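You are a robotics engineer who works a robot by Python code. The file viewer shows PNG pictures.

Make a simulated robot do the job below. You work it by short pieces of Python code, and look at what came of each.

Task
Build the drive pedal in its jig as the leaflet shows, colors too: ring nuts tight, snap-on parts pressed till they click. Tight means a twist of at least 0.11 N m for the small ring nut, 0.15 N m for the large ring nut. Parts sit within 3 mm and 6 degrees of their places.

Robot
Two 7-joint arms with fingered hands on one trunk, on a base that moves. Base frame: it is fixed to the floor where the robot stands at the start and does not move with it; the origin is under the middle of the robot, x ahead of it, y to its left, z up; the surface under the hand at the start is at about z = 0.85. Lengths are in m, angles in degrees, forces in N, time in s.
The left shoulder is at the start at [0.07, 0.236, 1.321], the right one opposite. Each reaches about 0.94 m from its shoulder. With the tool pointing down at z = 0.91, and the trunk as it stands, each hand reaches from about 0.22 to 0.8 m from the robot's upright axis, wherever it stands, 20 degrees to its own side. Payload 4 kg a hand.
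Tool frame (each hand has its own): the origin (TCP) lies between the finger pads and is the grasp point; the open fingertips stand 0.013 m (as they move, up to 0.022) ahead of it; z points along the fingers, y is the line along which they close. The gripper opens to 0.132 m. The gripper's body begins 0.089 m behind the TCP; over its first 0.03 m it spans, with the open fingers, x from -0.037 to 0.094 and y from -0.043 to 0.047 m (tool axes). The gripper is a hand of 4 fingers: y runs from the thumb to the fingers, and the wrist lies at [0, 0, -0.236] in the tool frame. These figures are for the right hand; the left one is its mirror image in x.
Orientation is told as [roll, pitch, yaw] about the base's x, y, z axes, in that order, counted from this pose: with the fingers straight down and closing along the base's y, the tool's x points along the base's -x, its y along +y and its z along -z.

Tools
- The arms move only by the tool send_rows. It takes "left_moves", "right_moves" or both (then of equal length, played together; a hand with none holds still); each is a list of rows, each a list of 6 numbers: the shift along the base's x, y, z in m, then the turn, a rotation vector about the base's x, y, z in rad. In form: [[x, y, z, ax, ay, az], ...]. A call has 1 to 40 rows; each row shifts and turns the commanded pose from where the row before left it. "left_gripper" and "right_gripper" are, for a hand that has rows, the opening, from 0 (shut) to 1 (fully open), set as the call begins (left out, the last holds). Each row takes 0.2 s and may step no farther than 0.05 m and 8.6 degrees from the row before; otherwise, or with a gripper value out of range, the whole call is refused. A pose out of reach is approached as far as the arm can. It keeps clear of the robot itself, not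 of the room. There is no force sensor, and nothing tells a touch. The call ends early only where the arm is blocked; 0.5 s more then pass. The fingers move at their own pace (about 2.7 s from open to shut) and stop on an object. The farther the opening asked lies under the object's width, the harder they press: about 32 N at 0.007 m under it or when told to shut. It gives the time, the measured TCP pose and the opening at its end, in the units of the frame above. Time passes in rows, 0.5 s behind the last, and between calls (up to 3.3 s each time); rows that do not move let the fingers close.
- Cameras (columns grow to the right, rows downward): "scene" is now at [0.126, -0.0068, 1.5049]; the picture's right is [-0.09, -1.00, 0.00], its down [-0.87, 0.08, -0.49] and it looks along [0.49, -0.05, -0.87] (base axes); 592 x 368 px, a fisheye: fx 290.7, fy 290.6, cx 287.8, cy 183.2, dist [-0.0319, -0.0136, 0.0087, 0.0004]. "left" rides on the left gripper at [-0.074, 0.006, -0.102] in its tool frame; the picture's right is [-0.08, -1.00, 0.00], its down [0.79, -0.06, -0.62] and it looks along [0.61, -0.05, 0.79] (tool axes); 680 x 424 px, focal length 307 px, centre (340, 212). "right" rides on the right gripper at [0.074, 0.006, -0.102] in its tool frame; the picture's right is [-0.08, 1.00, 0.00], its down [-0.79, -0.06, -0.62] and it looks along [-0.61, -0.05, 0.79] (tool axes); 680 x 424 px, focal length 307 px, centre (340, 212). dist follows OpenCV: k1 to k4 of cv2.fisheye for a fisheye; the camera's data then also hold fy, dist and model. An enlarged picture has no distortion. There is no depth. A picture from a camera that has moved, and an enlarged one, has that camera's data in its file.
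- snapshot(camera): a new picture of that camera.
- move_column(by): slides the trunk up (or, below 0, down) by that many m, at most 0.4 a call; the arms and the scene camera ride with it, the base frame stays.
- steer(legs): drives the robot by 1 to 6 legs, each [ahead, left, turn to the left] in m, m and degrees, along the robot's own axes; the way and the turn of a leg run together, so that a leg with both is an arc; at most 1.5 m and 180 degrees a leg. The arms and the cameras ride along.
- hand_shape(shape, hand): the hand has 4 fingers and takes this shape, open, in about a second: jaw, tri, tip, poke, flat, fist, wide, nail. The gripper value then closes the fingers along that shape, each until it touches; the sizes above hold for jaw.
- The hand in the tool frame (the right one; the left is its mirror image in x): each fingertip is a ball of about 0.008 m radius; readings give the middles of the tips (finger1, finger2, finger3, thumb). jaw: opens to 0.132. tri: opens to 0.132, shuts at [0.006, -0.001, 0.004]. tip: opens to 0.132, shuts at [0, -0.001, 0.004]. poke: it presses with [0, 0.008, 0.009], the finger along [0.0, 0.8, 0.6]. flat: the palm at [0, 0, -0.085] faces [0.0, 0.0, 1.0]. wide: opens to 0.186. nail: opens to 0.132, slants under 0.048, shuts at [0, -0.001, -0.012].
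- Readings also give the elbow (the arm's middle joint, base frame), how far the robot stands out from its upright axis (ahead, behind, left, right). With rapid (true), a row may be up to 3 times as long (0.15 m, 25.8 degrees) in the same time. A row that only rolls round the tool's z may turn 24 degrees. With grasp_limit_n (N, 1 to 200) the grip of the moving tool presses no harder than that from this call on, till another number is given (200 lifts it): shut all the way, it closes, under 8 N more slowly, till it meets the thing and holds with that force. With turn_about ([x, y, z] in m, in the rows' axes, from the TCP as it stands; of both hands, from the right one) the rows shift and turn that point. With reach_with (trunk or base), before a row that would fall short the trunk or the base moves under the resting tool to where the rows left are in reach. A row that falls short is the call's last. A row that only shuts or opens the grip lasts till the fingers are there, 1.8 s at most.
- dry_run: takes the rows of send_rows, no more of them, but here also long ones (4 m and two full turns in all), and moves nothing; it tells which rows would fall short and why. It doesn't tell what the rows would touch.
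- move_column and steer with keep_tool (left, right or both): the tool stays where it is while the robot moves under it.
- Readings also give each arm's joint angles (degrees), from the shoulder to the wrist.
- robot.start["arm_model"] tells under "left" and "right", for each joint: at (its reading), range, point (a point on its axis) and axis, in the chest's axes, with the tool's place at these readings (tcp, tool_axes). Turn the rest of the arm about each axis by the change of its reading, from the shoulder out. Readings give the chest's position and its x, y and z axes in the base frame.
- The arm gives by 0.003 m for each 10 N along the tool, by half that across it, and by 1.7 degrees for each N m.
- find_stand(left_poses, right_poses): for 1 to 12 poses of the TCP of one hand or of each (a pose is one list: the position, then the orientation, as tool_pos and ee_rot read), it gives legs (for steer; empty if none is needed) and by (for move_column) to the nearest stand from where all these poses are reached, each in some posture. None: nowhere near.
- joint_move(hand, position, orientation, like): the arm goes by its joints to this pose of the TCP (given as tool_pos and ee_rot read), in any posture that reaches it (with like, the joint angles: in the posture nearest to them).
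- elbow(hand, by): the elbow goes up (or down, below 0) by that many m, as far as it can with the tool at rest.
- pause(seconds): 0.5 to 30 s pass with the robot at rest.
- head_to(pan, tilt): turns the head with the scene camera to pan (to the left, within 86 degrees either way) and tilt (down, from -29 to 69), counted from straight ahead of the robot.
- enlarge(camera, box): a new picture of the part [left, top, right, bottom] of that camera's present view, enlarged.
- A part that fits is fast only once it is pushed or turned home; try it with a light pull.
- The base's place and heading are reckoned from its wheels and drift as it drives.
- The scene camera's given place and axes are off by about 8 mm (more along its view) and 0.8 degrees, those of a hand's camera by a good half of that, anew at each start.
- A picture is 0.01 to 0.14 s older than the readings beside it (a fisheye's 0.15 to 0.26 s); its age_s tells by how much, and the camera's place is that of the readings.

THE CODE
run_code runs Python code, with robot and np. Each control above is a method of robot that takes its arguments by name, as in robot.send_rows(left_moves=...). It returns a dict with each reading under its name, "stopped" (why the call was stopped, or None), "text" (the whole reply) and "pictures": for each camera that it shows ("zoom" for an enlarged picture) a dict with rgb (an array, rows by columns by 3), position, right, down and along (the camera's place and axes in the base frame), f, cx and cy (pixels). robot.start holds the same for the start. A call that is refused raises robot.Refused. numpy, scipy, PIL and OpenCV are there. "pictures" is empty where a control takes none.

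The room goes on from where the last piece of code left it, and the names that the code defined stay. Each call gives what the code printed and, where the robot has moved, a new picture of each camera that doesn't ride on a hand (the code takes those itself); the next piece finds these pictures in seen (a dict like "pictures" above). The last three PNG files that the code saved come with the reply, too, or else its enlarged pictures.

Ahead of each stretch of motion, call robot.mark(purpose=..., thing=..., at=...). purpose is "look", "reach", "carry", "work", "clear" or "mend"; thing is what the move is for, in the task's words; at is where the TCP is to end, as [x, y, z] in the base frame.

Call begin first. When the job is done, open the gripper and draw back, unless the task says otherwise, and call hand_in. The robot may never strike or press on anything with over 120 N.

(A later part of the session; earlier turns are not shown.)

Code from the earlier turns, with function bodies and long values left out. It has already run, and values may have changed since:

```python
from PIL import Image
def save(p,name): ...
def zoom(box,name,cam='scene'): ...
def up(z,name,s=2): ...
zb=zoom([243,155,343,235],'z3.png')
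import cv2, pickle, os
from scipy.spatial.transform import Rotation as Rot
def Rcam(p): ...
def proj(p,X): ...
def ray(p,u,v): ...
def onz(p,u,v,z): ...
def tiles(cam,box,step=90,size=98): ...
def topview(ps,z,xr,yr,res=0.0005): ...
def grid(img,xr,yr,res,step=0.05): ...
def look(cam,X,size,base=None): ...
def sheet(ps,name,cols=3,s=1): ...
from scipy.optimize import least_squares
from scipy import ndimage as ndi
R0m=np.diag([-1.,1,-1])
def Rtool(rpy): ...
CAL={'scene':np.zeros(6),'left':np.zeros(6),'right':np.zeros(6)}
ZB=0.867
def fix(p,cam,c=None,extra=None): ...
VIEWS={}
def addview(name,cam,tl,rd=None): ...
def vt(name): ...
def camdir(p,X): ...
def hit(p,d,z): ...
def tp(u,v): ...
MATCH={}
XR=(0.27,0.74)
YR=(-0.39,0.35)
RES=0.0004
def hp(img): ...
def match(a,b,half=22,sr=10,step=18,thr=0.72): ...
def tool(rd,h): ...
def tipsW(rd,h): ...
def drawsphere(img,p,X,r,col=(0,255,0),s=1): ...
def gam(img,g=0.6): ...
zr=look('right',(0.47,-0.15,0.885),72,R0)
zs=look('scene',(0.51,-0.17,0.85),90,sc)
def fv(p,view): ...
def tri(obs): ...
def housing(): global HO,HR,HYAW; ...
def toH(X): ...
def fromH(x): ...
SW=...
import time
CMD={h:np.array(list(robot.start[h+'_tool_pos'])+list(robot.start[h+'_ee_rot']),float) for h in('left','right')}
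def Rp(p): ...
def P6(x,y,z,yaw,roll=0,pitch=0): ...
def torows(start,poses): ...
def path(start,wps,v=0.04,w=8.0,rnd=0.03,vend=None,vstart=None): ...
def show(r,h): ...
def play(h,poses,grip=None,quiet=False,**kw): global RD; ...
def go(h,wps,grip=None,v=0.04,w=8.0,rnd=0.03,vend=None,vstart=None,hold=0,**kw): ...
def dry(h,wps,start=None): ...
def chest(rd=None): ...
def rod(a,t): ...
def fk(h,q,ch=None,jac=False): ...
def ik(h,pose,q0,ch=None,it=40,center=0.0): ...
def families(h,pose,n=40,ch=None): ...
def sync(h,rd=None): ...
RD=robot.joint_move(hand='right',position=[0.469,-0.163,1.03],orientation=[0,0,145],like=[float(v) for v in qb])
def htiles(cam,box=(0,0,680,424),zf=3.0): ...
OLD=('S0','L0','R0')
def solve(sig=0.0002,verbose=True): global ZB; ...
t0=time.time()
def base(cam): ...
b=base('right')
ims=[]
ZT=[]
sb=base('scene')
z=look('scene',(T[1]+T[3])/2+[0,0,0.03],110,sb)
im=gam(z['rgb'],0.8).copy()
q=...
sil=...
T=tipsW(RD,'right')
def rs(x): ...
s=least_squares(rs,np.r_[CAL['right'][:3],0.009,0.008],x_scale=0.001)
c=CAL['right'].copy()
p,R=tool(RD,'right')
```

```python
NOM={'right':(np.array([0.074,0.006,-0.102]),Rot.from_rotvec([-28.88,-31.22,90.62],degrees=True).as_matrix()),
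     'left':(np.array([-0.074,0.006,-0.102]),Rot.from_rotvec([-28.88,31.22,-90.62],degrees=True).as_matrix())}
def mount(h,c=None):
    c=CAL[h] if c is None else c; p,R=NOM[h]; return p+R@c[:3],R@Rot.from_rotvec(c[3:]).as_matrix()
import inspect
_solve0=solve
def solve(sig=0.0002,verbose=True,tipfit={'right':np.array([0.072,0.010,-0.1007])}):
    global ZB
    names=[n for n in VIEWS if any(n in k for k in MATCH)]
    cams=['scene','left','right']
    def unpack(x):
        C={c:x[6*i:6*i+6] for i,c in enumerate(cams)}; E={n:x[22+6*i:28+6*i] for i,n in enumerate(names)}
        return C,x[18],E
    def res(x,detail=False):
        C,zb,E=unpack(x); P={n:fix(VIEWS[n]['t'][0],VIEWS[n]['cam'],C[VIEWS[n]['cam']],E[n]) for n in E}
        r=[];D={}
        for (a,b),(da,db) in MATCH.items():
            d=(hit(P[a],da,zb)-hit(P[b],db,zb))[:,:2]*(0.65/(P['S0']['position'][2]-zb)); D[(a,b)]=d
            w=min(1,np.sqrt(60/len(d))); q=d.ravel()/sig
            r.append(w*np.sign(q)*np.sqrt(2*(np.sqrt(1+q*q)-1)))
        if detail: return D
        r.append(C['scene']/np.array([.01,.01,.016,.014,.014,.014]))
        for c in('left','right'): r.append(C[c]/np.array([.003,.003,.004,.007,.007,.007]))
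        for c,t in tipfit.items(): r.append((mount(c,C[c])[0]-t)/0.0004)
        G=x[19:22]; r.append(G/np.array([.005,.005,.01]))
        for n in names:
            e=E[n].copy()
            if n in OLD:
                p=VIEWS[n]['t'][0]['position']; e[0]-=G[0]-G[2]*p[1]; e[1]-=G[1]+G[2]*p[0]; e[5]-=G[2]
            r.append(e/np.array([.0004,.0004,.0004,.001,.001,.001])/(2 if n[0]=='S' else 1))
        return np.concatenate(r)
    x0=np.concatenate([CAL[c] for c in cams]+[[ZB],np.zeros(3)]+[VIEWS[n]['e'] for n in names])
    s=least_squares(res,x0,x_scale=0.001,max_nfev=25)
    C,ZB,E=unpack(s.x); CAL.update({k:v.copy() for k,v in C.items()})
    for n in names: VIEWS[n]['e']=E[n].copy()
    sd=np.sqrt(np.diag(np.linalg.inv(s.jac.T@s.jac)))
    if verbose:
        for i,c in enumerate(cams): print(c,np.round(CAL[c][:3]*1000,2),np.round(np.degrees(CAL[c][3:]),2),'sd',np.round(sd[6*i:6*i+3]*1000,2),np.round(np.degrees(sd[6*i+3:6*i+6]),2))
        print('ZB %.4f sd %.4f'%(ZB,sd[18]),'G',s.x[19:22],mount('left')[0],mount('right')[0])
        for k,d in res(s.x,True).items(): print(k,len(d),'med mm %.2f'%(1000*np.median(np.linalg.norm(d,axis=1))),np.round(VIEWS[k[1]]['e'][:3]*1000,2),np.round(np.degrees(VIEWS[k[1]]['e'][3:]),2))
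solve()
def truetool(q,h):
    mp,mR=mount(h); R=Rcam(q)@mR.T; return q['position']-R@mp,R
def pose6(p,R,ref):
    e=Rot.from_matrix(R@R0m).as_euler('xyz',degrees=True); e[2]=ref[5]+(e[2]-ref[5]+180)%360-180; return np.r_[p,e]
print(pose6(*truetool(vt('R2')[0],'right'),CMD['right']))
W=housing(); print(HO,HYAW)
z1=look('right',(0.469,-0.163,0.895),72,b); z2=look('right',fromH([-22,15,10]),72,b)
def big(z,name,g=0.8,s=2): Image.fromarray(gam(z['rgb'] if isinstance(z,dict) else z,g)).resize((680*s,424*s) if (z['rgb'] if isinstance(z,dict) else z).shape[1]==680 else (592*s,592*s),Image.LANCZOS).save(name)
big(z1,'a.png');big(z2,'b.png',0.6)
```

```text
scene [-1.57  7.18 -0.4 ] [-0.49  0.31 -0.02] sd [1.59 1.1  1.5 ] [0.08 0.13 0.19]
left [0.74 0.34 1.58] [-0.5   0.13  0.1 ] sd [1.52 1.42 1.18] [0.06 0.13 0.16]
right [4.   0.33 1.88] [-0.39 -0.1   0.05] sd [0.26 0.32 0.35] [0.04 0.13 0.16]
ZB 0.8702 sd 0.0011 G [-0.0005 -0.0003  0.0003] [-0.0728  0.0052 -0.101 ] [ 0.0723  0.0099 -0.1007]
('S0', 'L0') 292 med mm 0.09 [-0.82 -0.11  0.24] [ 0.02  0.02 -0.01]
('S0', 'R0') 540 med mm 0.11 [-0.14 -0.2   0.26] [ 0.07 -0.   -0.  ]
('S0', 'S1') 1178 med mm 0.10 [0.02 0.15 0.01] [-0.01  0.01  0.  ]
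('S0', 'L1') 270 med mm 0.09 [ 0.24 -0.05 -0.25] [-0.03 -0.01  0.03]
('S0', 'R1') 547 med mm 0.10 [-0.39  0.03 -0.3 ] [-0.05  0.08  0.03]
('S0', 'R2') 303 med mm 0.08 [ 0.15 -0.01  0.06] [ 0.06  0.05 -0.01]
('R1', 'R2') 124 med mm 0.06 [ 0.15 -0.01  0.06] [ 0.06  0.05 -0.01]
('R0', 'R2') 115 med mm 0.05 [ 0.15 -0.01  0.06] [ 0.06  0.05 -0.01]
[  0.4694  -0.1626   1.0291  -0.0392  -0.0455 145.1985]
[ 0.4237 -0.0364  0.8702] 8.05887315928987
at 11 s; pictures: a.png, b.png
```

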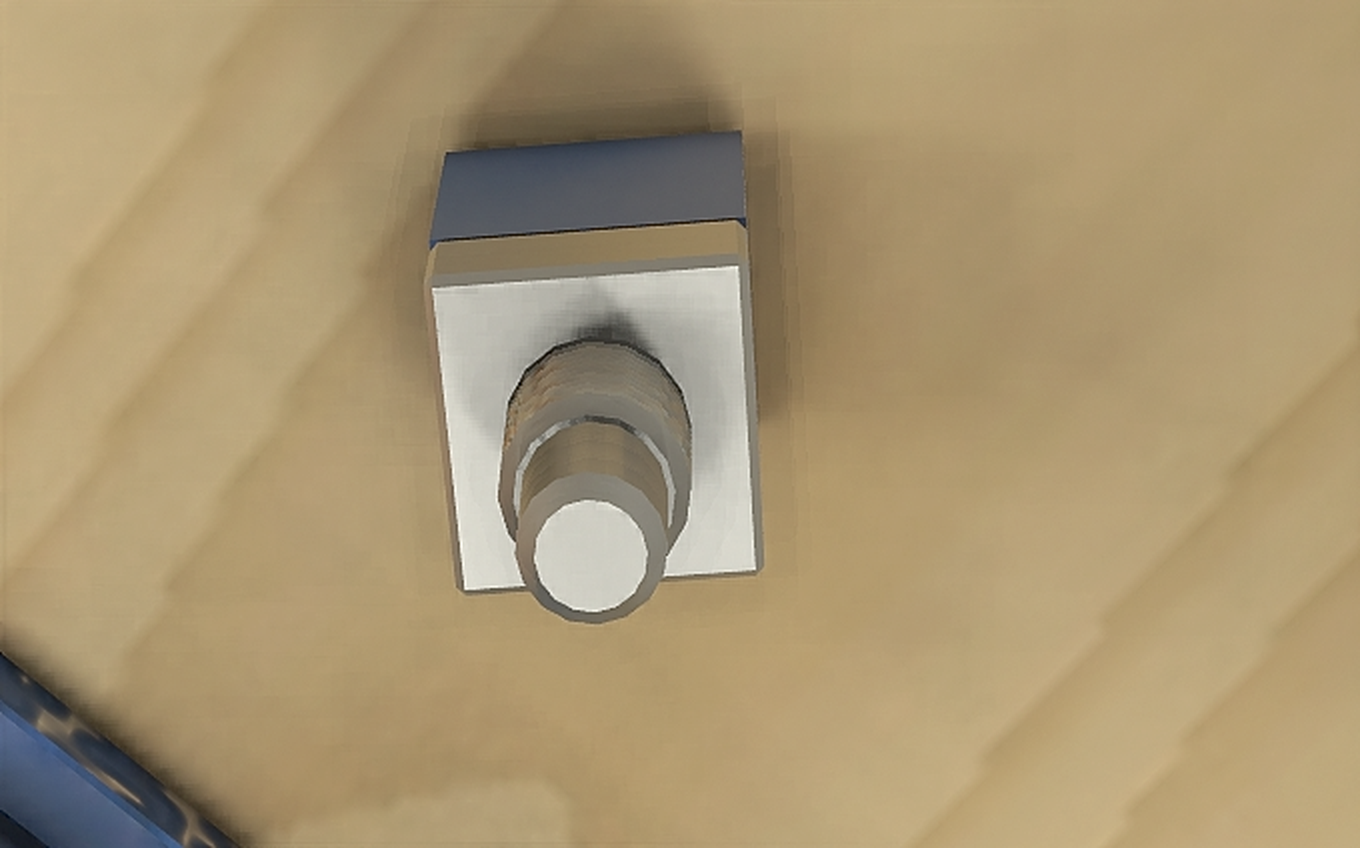

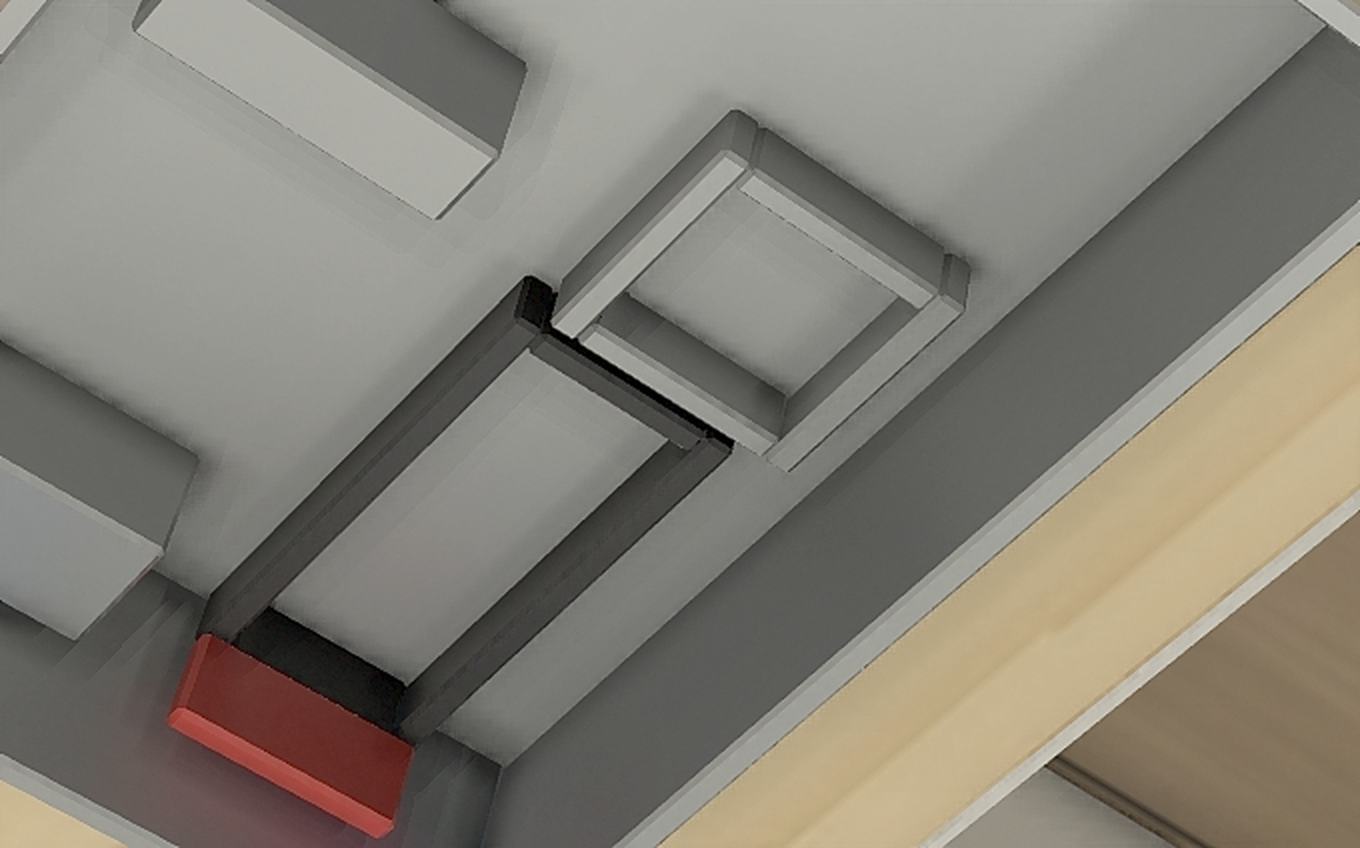

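```python
def boxedges(c,sz,yaw=0,R=None):
    R=Rot.from_euler('z',yaw,degrees=True).as_matrix() if R is None else R; s=np.array(sz)/2
    V=[np.array(c)+R@(s*[a,b_,d]) for a in(-1,1) for b_ in(-1,1) for d in(-1,1)]
    return [np.array([V[i],V[j]]) for i in range(8) for j in range(i+1,8) if bin(i^j).count('1')==1]
def circ(c,r,R=np.eye(3),n=48):
    t=np.linspace(0,2*np.pi,n+1); return np.array(c)+r*np.stack([np.cos(t),np.sin(t),0*t],1)@R.T
def rectH(x0,x1,y0,y1,z): return np.array([fromH(p) for p in[(x0,y0,z),(x1,y0,z),(x1,y1,z),(x0,y1,z),(x0,y0,z)]])
def over(q,lines,g=0.7,s=2,col=(0,255,0),img=None):
    im=cv2.resize(gam(q['rgb'],g),None,fx=s,fy=s,interpolation=cv2.INTER_CUBIC) if img is None else img
    for l in lines: cv2.polylines(im,[np.round((proj(q,l)*s-0.5)*16).astype(np.int32)],False,col,1,cv2.LINE_AA,4)
    return im
def sv(im,name): Image.fromarray(im).save(name)
q1=fv(z1,'R2');q2=fv(z2,'R2')
C=[]
for k,uv in (('top',(591,555)),('cN',(758,569)),('cL',(464,590)),('cF',(433,289)),('cR',(738,266))):
    a,b_=SW[k]; X,e=tri([(fv(zs,'S0'),a[0]/2,a[1]/2),(fv(zr,'R0'),b_[0]/2,b_[1]/2),(q1,uv[0]/2,uv[1]/2)]); print(k,X,np.round(toH(X),1),'%.2f'%(e*1000)); C.append(X)
for uv in [(447,153),(741,131)]: print('bot',toH(onz(q1,uv[0]/2,uv[1]/2,ZB)))
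print('mid NR',toH(tri([(fv(zb,'S0'),539/2,560/2),(q2,494/2,157/2)])[0]),'floor',toH(tri([(fv(zb,'S0'),540/2,587/2),(q2,526/2,66/2)])[0]))
for uv in [(630,295),(787,397),(1326,27),(503,768),(271,607),(404,683)]: print('floor',np.round(toH(onz(q2,uv[0]/2,uv[1]/2,ZB+0.004)),1))
lines=[rectH(-34.7,-13.7,-10.5,10.5,10),rectH(-37.3,-11.1,-13.1,13.1,10),rectH(-29.5,-12.5,16.6,66.4,10),rectH(-33,-9,14,69,10),rectH(-45,45,-72.6,72.6,34.5),rectH(-42.5,42.5,-70,70,34.5)]
sv(over(q2,lines,0.55),'a.png'); sv(over(fv(zb,'S0'),lines,0.7),'b.png')
```

```text
top [ 0.4685 -0.1604  0.9213] [  26.9 -129.    51.1] 0.15
cN [ 0.4554 -0.1627  0.8997] [  13.6 -129.5   29.6] 0.23
cL [ 0.4661 -0.1474  0.8996] [  26.4 -115.9   29.4] 0.25
cF [ 0.4815 -0.1583  0.8998] [  40.1 -128.8   29.7] 0.27
cR [ 0.4707 -0.1736  0.8999] [  27.2 -142.4   29.7] 0.11
bot [  40.695  -128.5485    0.    ]
bot [  27.0378 -143.005     0.    ]
mid NR [ 5.0304 -4.5641 17.4958] floor [ 5.018  -4.9598  4.8062]
floor [-16.7  10.5   4. ]
floor [-34.6  10.7   4. ]
floor [-43.4 -54.3   4. ]
floor [-43.3  70.1   4. ]
floor [-13.8  66.6   4. ]
floor [-29.1  66.6   4. ]
at 11 s; pictures: a.png, b.png
```

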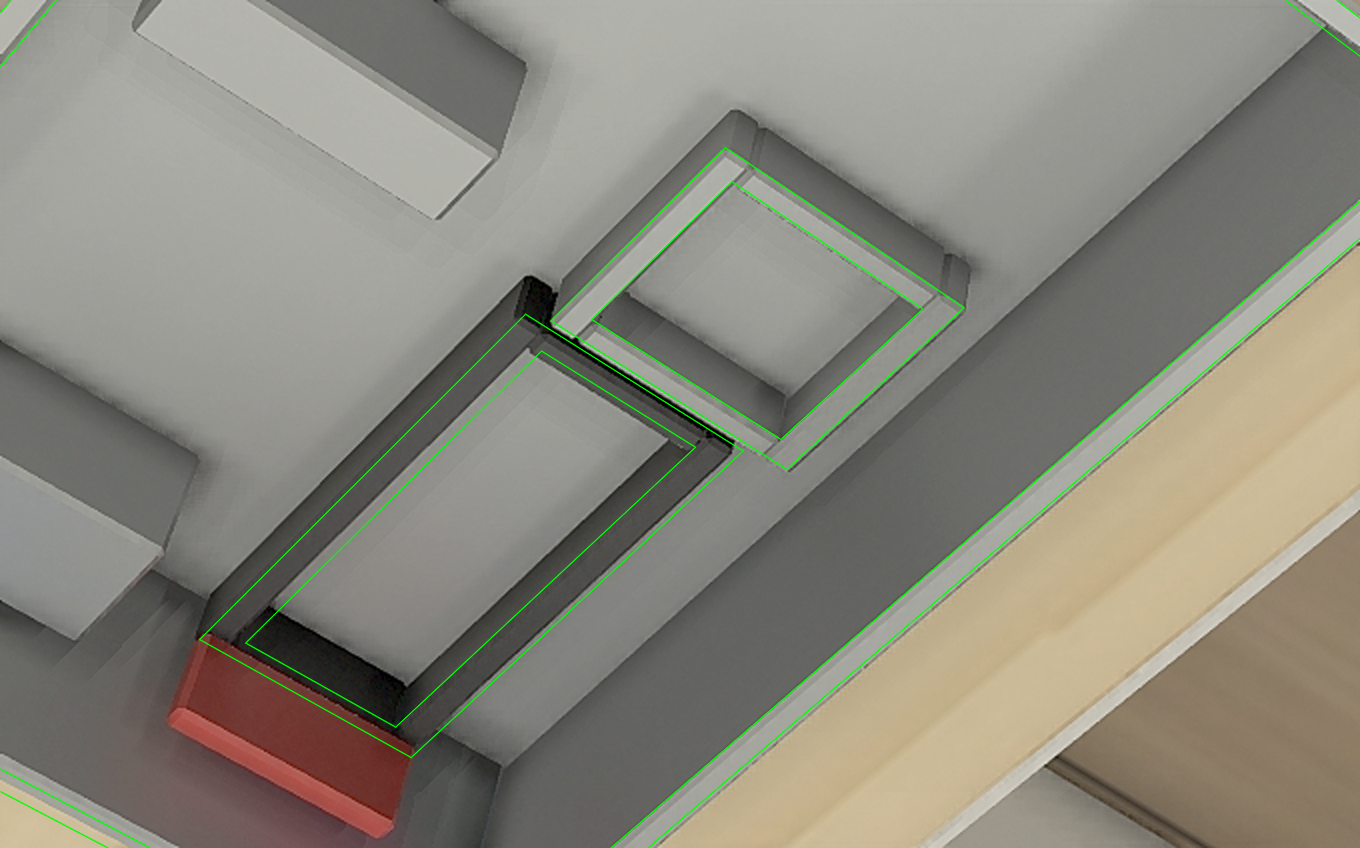

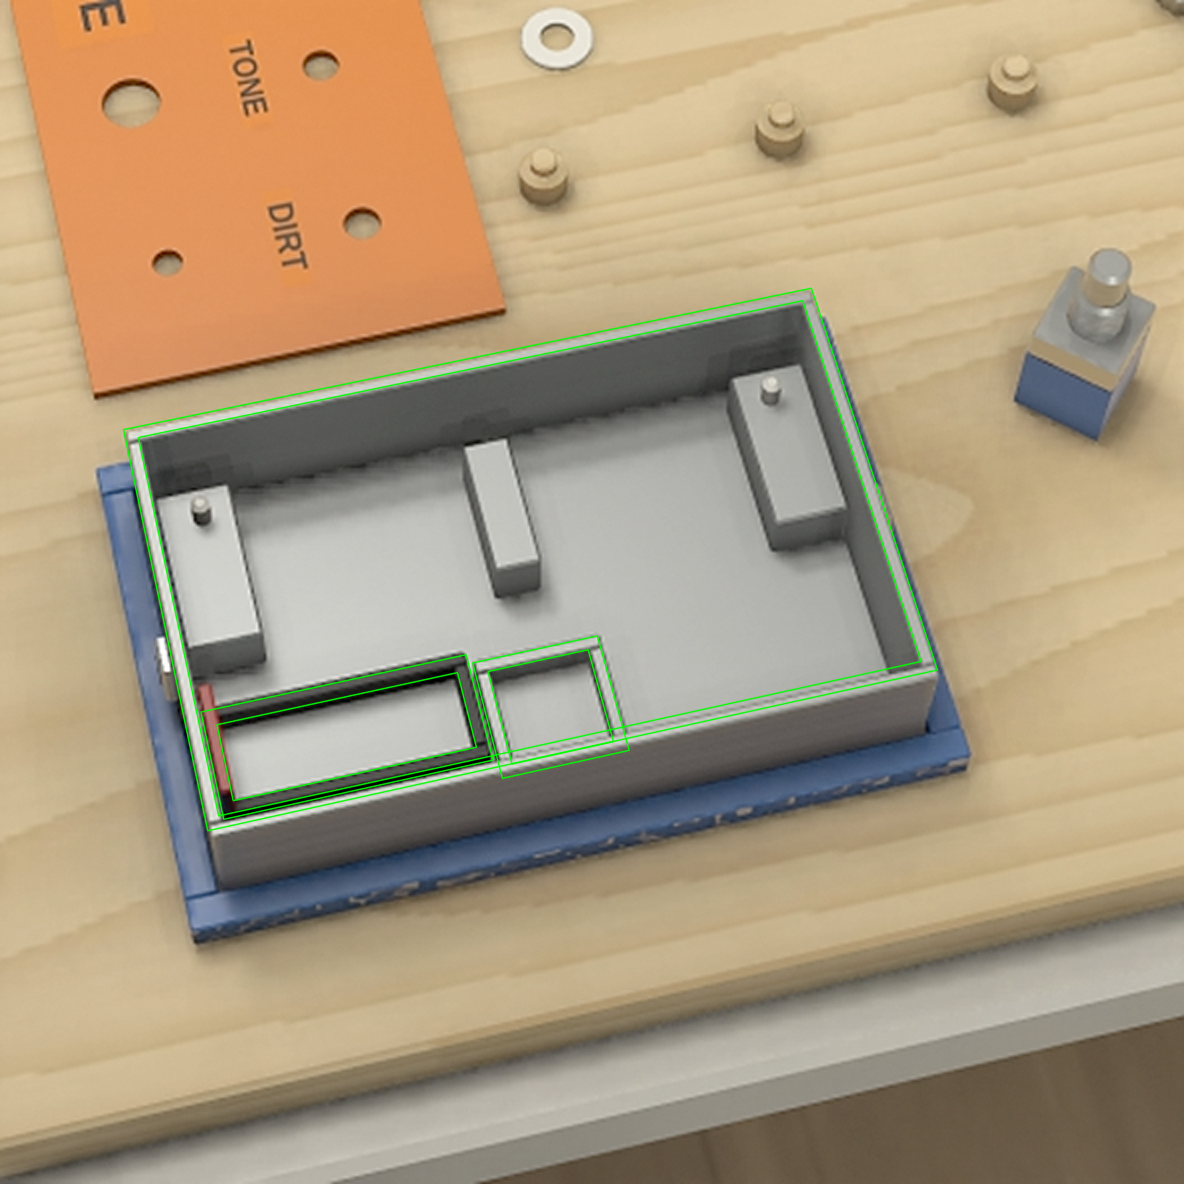

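```python
def topfast(ps,z,xr,yr,res):
    xs=np.arange(xr[1],xr[0],-res); ys=np.arange(yr[1],yr[0],-res); H,Wd=len(xs),len(ys)
    img=np.zeros((H,Wd,3),np.uint8); best=np.zeros((H,Wd),np.float32)
    for p in ps:
        R=Rcam(p); K=np.array([[p['f'],0,p['cx']-0.5],[0,p['f'],p['cy']-0.5],[0,0,1]])
        A=np.array([[0,-res,xr[1]-p['position'][0]],[-res,0,yr[1]-p['position'][1]],[0,0,z-p['position'][2]]]); Hm=K@R.T@A
        h,w=p['rgb'].shape[:2]; yy,xx=np.mgrid[:h,:w]; m=np.minimum(np.minimum(xx,w-1-xx),np.minimum(yy,h-1-yy)).astype(np.float32)
        src=np.ascontiguousarray(p['rgb']); d=ray(p,w/2,h/2); dist=(z-p['position'][2])/min(d[2],-0.2)*(d@p['along']); s=res*p['f']/dist
        if s>1.3: src=cv2.GaussianBlur(src,(0,0),0.4*s)
        fl=cv2.WARP_INVERSE_MAP|cv2.INTER_LINEAR
        im=cv2.warpPerspective(src,Hm,(Wd,H),flags=fl); mm=cv2.warpPerspective(m,Hm,(Wd,H),flags=fl)
        front=(Hm[2,0]*np.arange(Wd)[None,:]+Hm[2,1]*np.arange(H)[:,None]+Hm[2,2])>0
        k=(mm>best)&front; img[k]=im[k]; best[k]=mm[k]
    return img
ZMAP=ZB
_a=[topfast(vt(n),ZB,XR,YR,RES) for n in('S0','S1')]; _h=[hp(a) for a in _a]
_w=[ndi.binary_closing(h[1]).astype(np.float32) for h in _h]
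MAPH=(_h[0][0]*_w[0]+_h[1][0]*_w[1])/np.maximum(_w[0]+_w[1],1); MAPW=(_w[0]+_w[1])>0
def matchmap(P,half=18,sr=8,step=14,thr=0.7):
    B=topfast(P,ZB,XR,YR,RES); hb,wb=hp(B)
    ok=ndi.minimum_filter((MAPW&ndi.binary_closing(wb)).astype(np.uint8),2*half+7)>0; out=[]
    for v in range(half+sr,B.shape[0]-half-sr-1,step):
        for u in range(half+sr,B.shape[1]-half-sr-1,step):
            if not ok[v,u]: continue
            m=cv2.matchTemplate(MAPH[v-half-sr:v+half+sr+1,u-half-sr:u+half+sr+1],hb[v-half:v+half+1,u-half:u+half+1],cv2.TM_CCOEFF_NORMED); j,i=np.unravel_index(m.argmax(),m.shape)
            if m[j,i]<thr or min(i,j)<1 or max(i,j)>2*sr-1: continue
            w=m[j-1:j+2,i-1:i+2].astype(float); g=np.array([w[1,2]-w[1,0],w[2,1]-w[0,1]])/2; hxy=(w[2,2]+w[0,0]-w[0,2]-w[2,0])/4
            H=np.array([[w[1,2]+w[1,0]-2*w[1,1],hxy],[hxy,w[2,1]+w[0,1]-2*w[1,1]]])
            if np.linalg.eigvalsh(-H)[0]<0.012: continue
            d=-np.linalg.solve(H,g)
            if abs(d).max()<=1: out.append((u,v,u+i-sr+d[0],v+j-sr+d[1]))
    out=np.array(out).reshape(-1,4); f=lambda u,v: np.stack([XR[1]-v*RES,YR[1]-u*RES,np.full(len(u),ZB)],1)
    return camdir(P[0],f(out[:,0],out[:,1])),f(out[:,2],out[:,3])
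LOG=[]; CUR={}
class View:
    def __init__(s,cam,quiet=False):
        s.cam=cam; s.base=base(cam); s.rd=RD; s.e=np.zeros(6)
        s.t=htiles(cam,zf=1.9) if cam!='scene' else tiles('scene',[165,100,435,255],step=110,size=150)
        s.n=0; s.med=0
        for it in range(2):
            d,X=matchmap([s.f(p) for p in s.t],sr=8 if it==0 else 4); s.n=len(d)
            if s.n<8: break
            def res(e,det=False):
                r=(hit(fix(s.t[0],cam,extra=e),d,ZB)-X)[:,:2]
                if det: return np.median(np.linalg.norm(r,axis=1))
                q=r.ravel()/0.00015; return np.r_[min(1,np.sqrt(40/len(d)))*np.sign(q)*np.sqrt(2*(np.sqrt(1+q*q)-1)),e/np.array([.0006]*3+[.0015]*3)]
            s.e=least_squares(res,s.e,x_scale=1e-3).x; s.med=res(s.e,True)
            if abs(s.e[:3]).max()<0.0008: break
        msg='view %s n=%d med %.2f e %s %s'%(cam,s.n,s.med*1000,np.round(s.e[:3]*1000,2),np.round(np.degrees(s.e[3:]),2))
        if cam!='scene':
            s.p,s.R=truetool(s.f(s.t[0]),cam); s.cmd=CMD[cam].copy(); s.pose=pose6(s.p,s.R,s.cmd); s.off=s.pose-s.cmd
            msg+=' | true-cmd mm %s deg %s'%(np.round(s.off[:3]*1000,2),np.round(s.off[3:],2)); LOG.append((cam,s.cmd,s.pose,s.e,s.n,RD[cam+'_tool_pos']))
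        CUR[cam]=s
        if not quiet: print(msg)
    def f(s,p): return fix(p,s.cam,extra=s.e)
    def z(s,X,size=72):
        return s.f(look(s.cam,X,size,s.f(s.base)))
    def toT(s,X): return (np.array(X)-s.p)@s.R*1000
    def fromT(s,x): return s.p+np.array(x)/1000@s.R.T
t0=time.time(); V=View('right'); print(time.time()-t0)
def tcpfor(X,yaw,off=(0,-0.001,0.0045),roll=0,pitch=0):
    return P6(*(np.array(X)-Rtool([roll,pitch,yaw])@np.array(off)),yaw,roll,pitch)
swc=np.array([0.4685,-0.1605,ZB]); g=tcpfor(swc+[0,0,0.024],144.8)-V.off*[1,1,1,0,0,1]
robot.mark(purpose='reach',thing='footswitch',at=list(map(float,g[:3])))
go('right',[g],grip=0.034,v=0.016,vend=0.006,hold=2); print(RD['right_fingertips'])
V=View('right'); z=V.z(swc+[0,0,0.025],170); im=over(z,boxedges(swc+[0,0,0.015],[0.02,0.02,0.03],144.8))
for t in RD['right_fingertips']: drawsphere(im,z,V.fromT(np.array(t)*1000),0.008,s=2)
sv(im,'a.png'); print(V.toT(swc+[0,0,0.024]))
big(look('scene',swc+[0,0,0.04],90),'b.png')
```

```text
view right n=614 med 0.09 e [ 0.17 -0.03 -0.04] [ 0.07  0.06 -0.  ] | true-cmd mm [ 0.38  0.44 -0.97] deg [-0.04 -0.06  0.21]
2.883162260055542
right t=13.8 [ 0.4677 -0.1608  0.9   ] [  0.1  -0.1 144.8] off mm [0.2 1.  0.4] deg [ 0.1 -0.1  0.2] w 0.0362 stop None
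[[0.0229, 0.1023, -0.0118], [-0.0001, 0.0222, 0.0041], [-0.0232, 0.1027, -0.0119], [0.0005, -0.0289, 0.003]]
view right n=174 med 0.10 e [ 0.26 -0.12  0.97] [-0.05  0.12  0.06] | true-cmd mm [-0.1  -0.13  0.09] deg [ 0.1  -0.13  0.11]
[ 0.0809 -1.7528  5.5559]
at 14 s; pictures: scene, a.png, b.png
```

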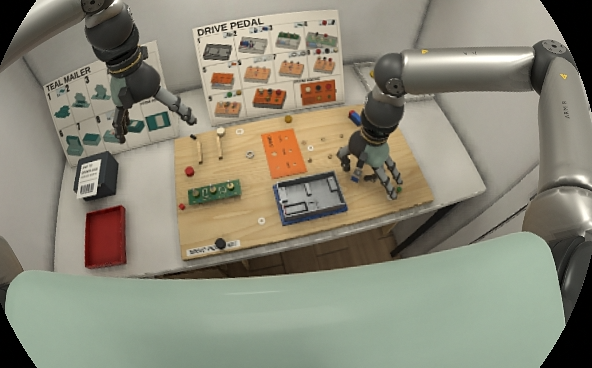

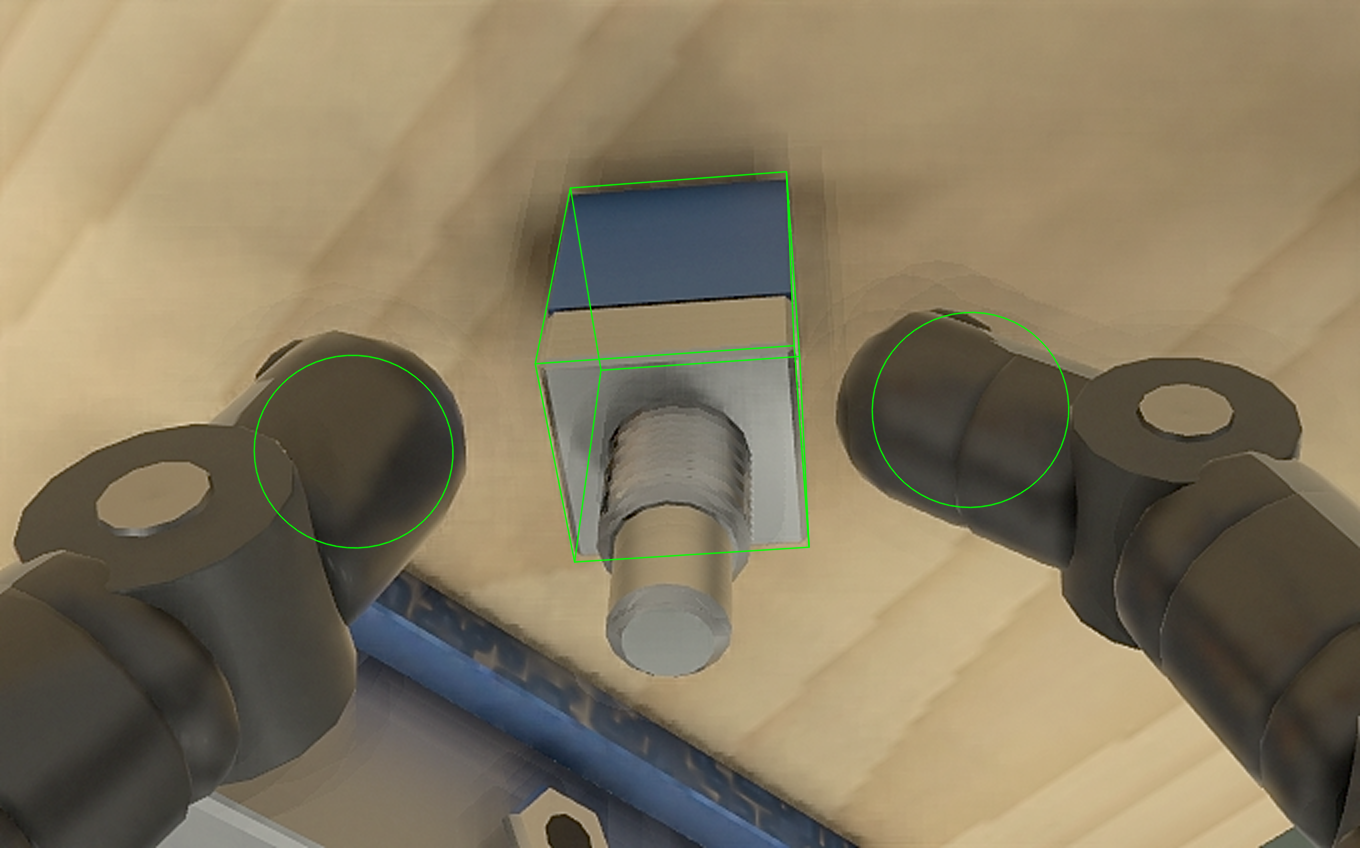

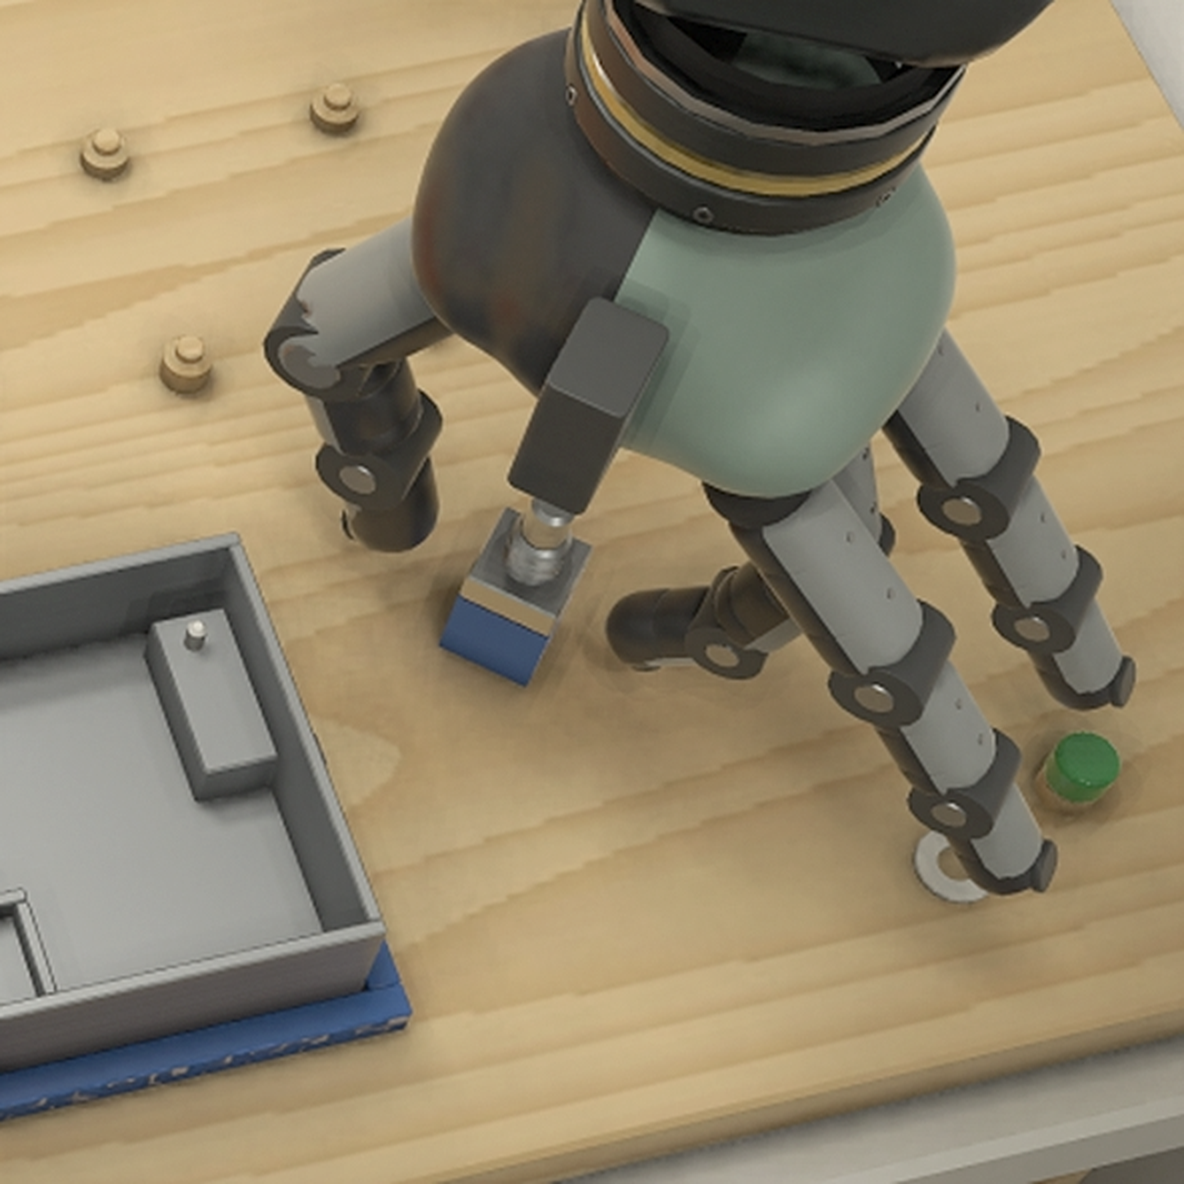

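```python
r=robot.snapshot(camera='right'); print(r.keys()); print(r['text'])
```

```text
dict_keys(['stopped', 'text', 'taken', 'pictures'])
taken
at 14 s; pictures: none, as the robot has not moved
```

```python
def shiftT(h,d): 
    p=CMD[h].copy(); p[:3]+=Rtool(p[3:])@(np.array(d)/1000); return p
def grip(h,w,n=None,rows=1,**kw):
    if n is not None: kw['grasp_limit_n']=n
    r=play(h,[CMD[h]]*rows,grip=w,**kw); print('  tips',r[h+'_fingertips'][1],r[h+'_fingertips'][3]); return r
play('right',[shiftT('right',[0,1.0,0])],quiet=True,grip=0.027,grasp_limit_n=20)
print(RD['right_fingertips'],RD['right_grip_width'])
grip('right',0.0,20)
V=View('right'); z=V.z(swc+[0,0,0.025],170); im=over(z,boxedges(swc+[0,0,0.015],[0.02,0.02,0.03],144.8))
for t in RD['right_fingertips']: drawsphere(im,z,V.fromT(np.array(t)*1000),0.008,s=2)
sv(im,'a.png'); print(V.toT(swc+[0,0,0.024]))
```

```text
[[0.0229, 0.1002, -0.0106], [-0.0002, 0.0171, 0.0029], [-0.0234, 0.0994, -0.0096], [0.0008, -0.0214, 0.0028]] 0.027
right t=15.8 [ 0.4654 -0.1618  0.8982] [  0.1  -0.1 144.7] off mm [-1.6  0.8 -1.4] deg [ 0.1 -0.1  0.1] w 0.0187 stop None
  tips [0.0, 0.0138, 0.0033] [-0.0001, -0.018, 0.0025]
view right n=174 med 0.10 e [ 0.34 -0.18  1.06] [-0.04  0.13  0.06] | true-cmd mm [ 0.14  0.24 -0.11] deg [ 0.1  -0.14  0.11]
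[ 0.0969 -2.311   5.3512]
at 16 s; pictures: scene, a.png
```

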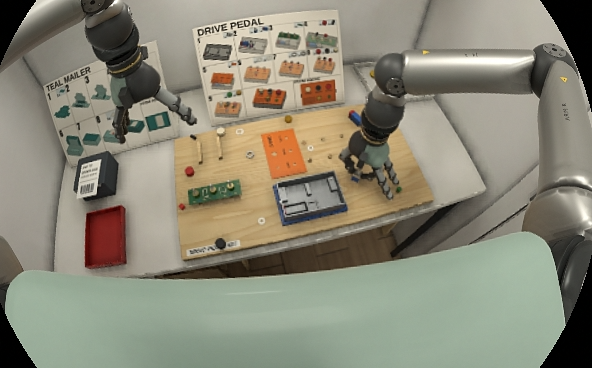

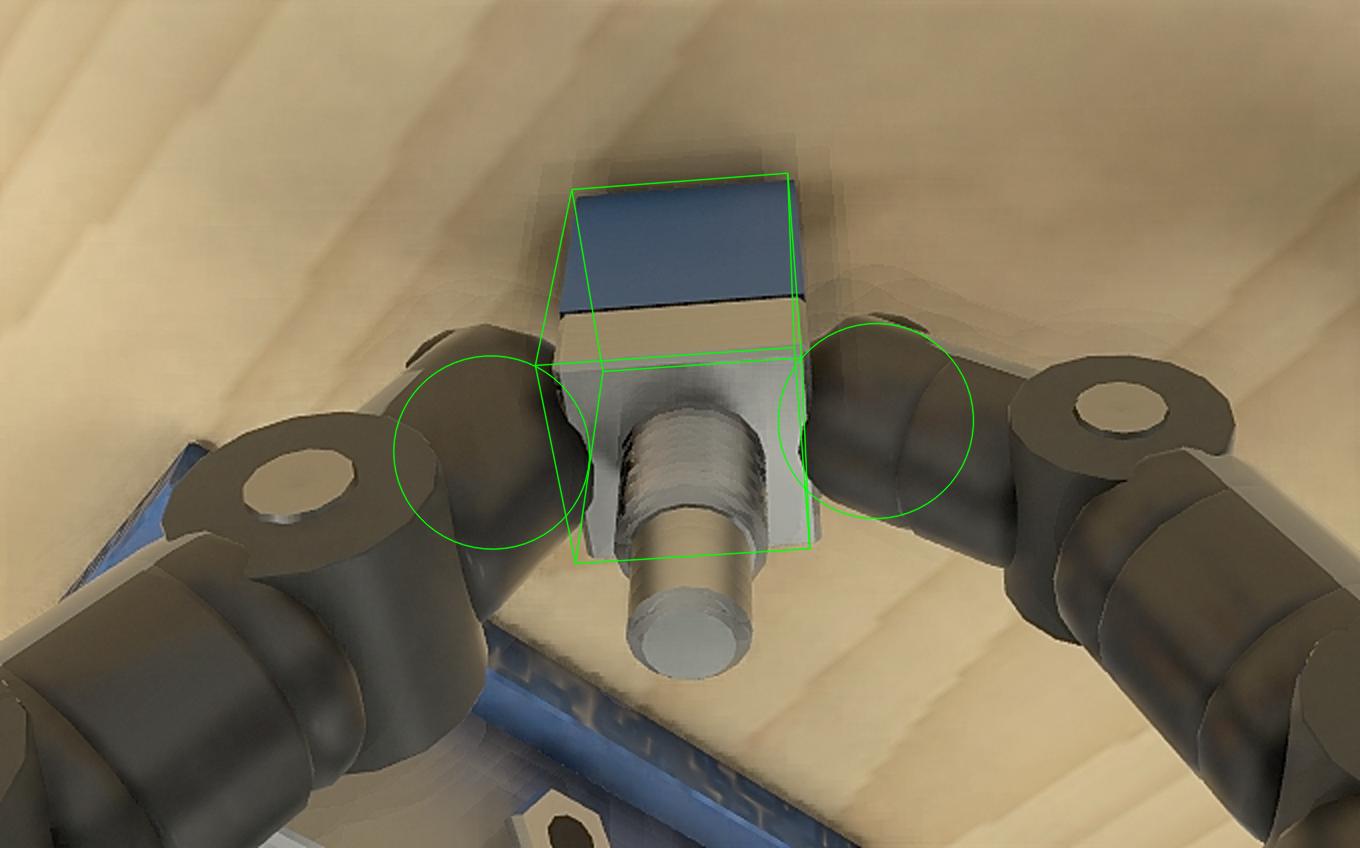

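```python
def upz(p,dz): q=np.array(p,float); q[2]+=dz; return q
def atz(p,z): q=np.array(p,float); q[2]=z; return q
sw_off=np.array([0.0001,-0.0015,0.0293])   # bottom centre in the tool frame
tg=tcpfor(fromH([-24.2,0,16]),180+HYAW,sw_off)
robot.mark(purpose='carry',thing='footswitch',at=list(map(float,upz(tg,-0.0115)[:3])))
go('right',[upz(CMD['right'],0.06),atz(tg,CMD['right'][2]+0.06),tg],v=0.03,rnd=0.018,vend=0.006)
print(RD['right_fingertips'])
V=View('right'); z=V.z(V.fromT(sw_off*1000-[0,0,15]),150)
Rs=V.R@Rot.from_euler('z',0,degrees=True).as_matrix()
im=over(z,boxedges(V.fromT(sw_off*1000-[0,0,15]),[0.02,0.02,0.03],R=Rs)); im=over(z,[rectH(-34.7,-13.7,-10.5,10.5,10),rectH(-37.3,-11.1,-13.1,13.1,10)],col=(255,0,0),img=im); sv(im,'a.png')
VS=View('scene'); zS=VS.z(fromH([-24,0,30]),90); big(zS,'b.png')
VL=View('left'); zL=VL.z(fromH([-24,0,25]),72); big(zL,'c.png')
```

```text
right t=18.4 [ 0.3991 -0.0396  0.916 ] [   0.    -0.1 -172.1] off mm [-0.8  1.7  0.5] deg [ 0.  -0.1 -0.2] w 0.0185 stop None
[[0.0223, 0.0769, 0.004], [0.0, 0.0138, 0.0033], [-0.0231, 0.0775, 0.004], [-0.0005, -0.0165, 0.0032]]
view right n=154 med 0.05 e [ 0.81 -0.15  1.41] [-0.03  0.    0.  ] | true-cmd mm [ 0.77 -0.37  0.15] deg [ 0.09 -0.16 -0.17]
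view scene n=1593 med 0.11 e [ 0.16 -0.11 -0.06] [-0.01  0.01  0.01]
view left n=429 med 0.12 e [ 0.31  0.58 -0.76] [-0.03  0.03 -0.13] | true-cmd mm [ 0.06  1.13 -1.08] deg [-0.04 -0.06 -0.02]
at 18 s; pictures: scene, a.png, b.png, c.png
```

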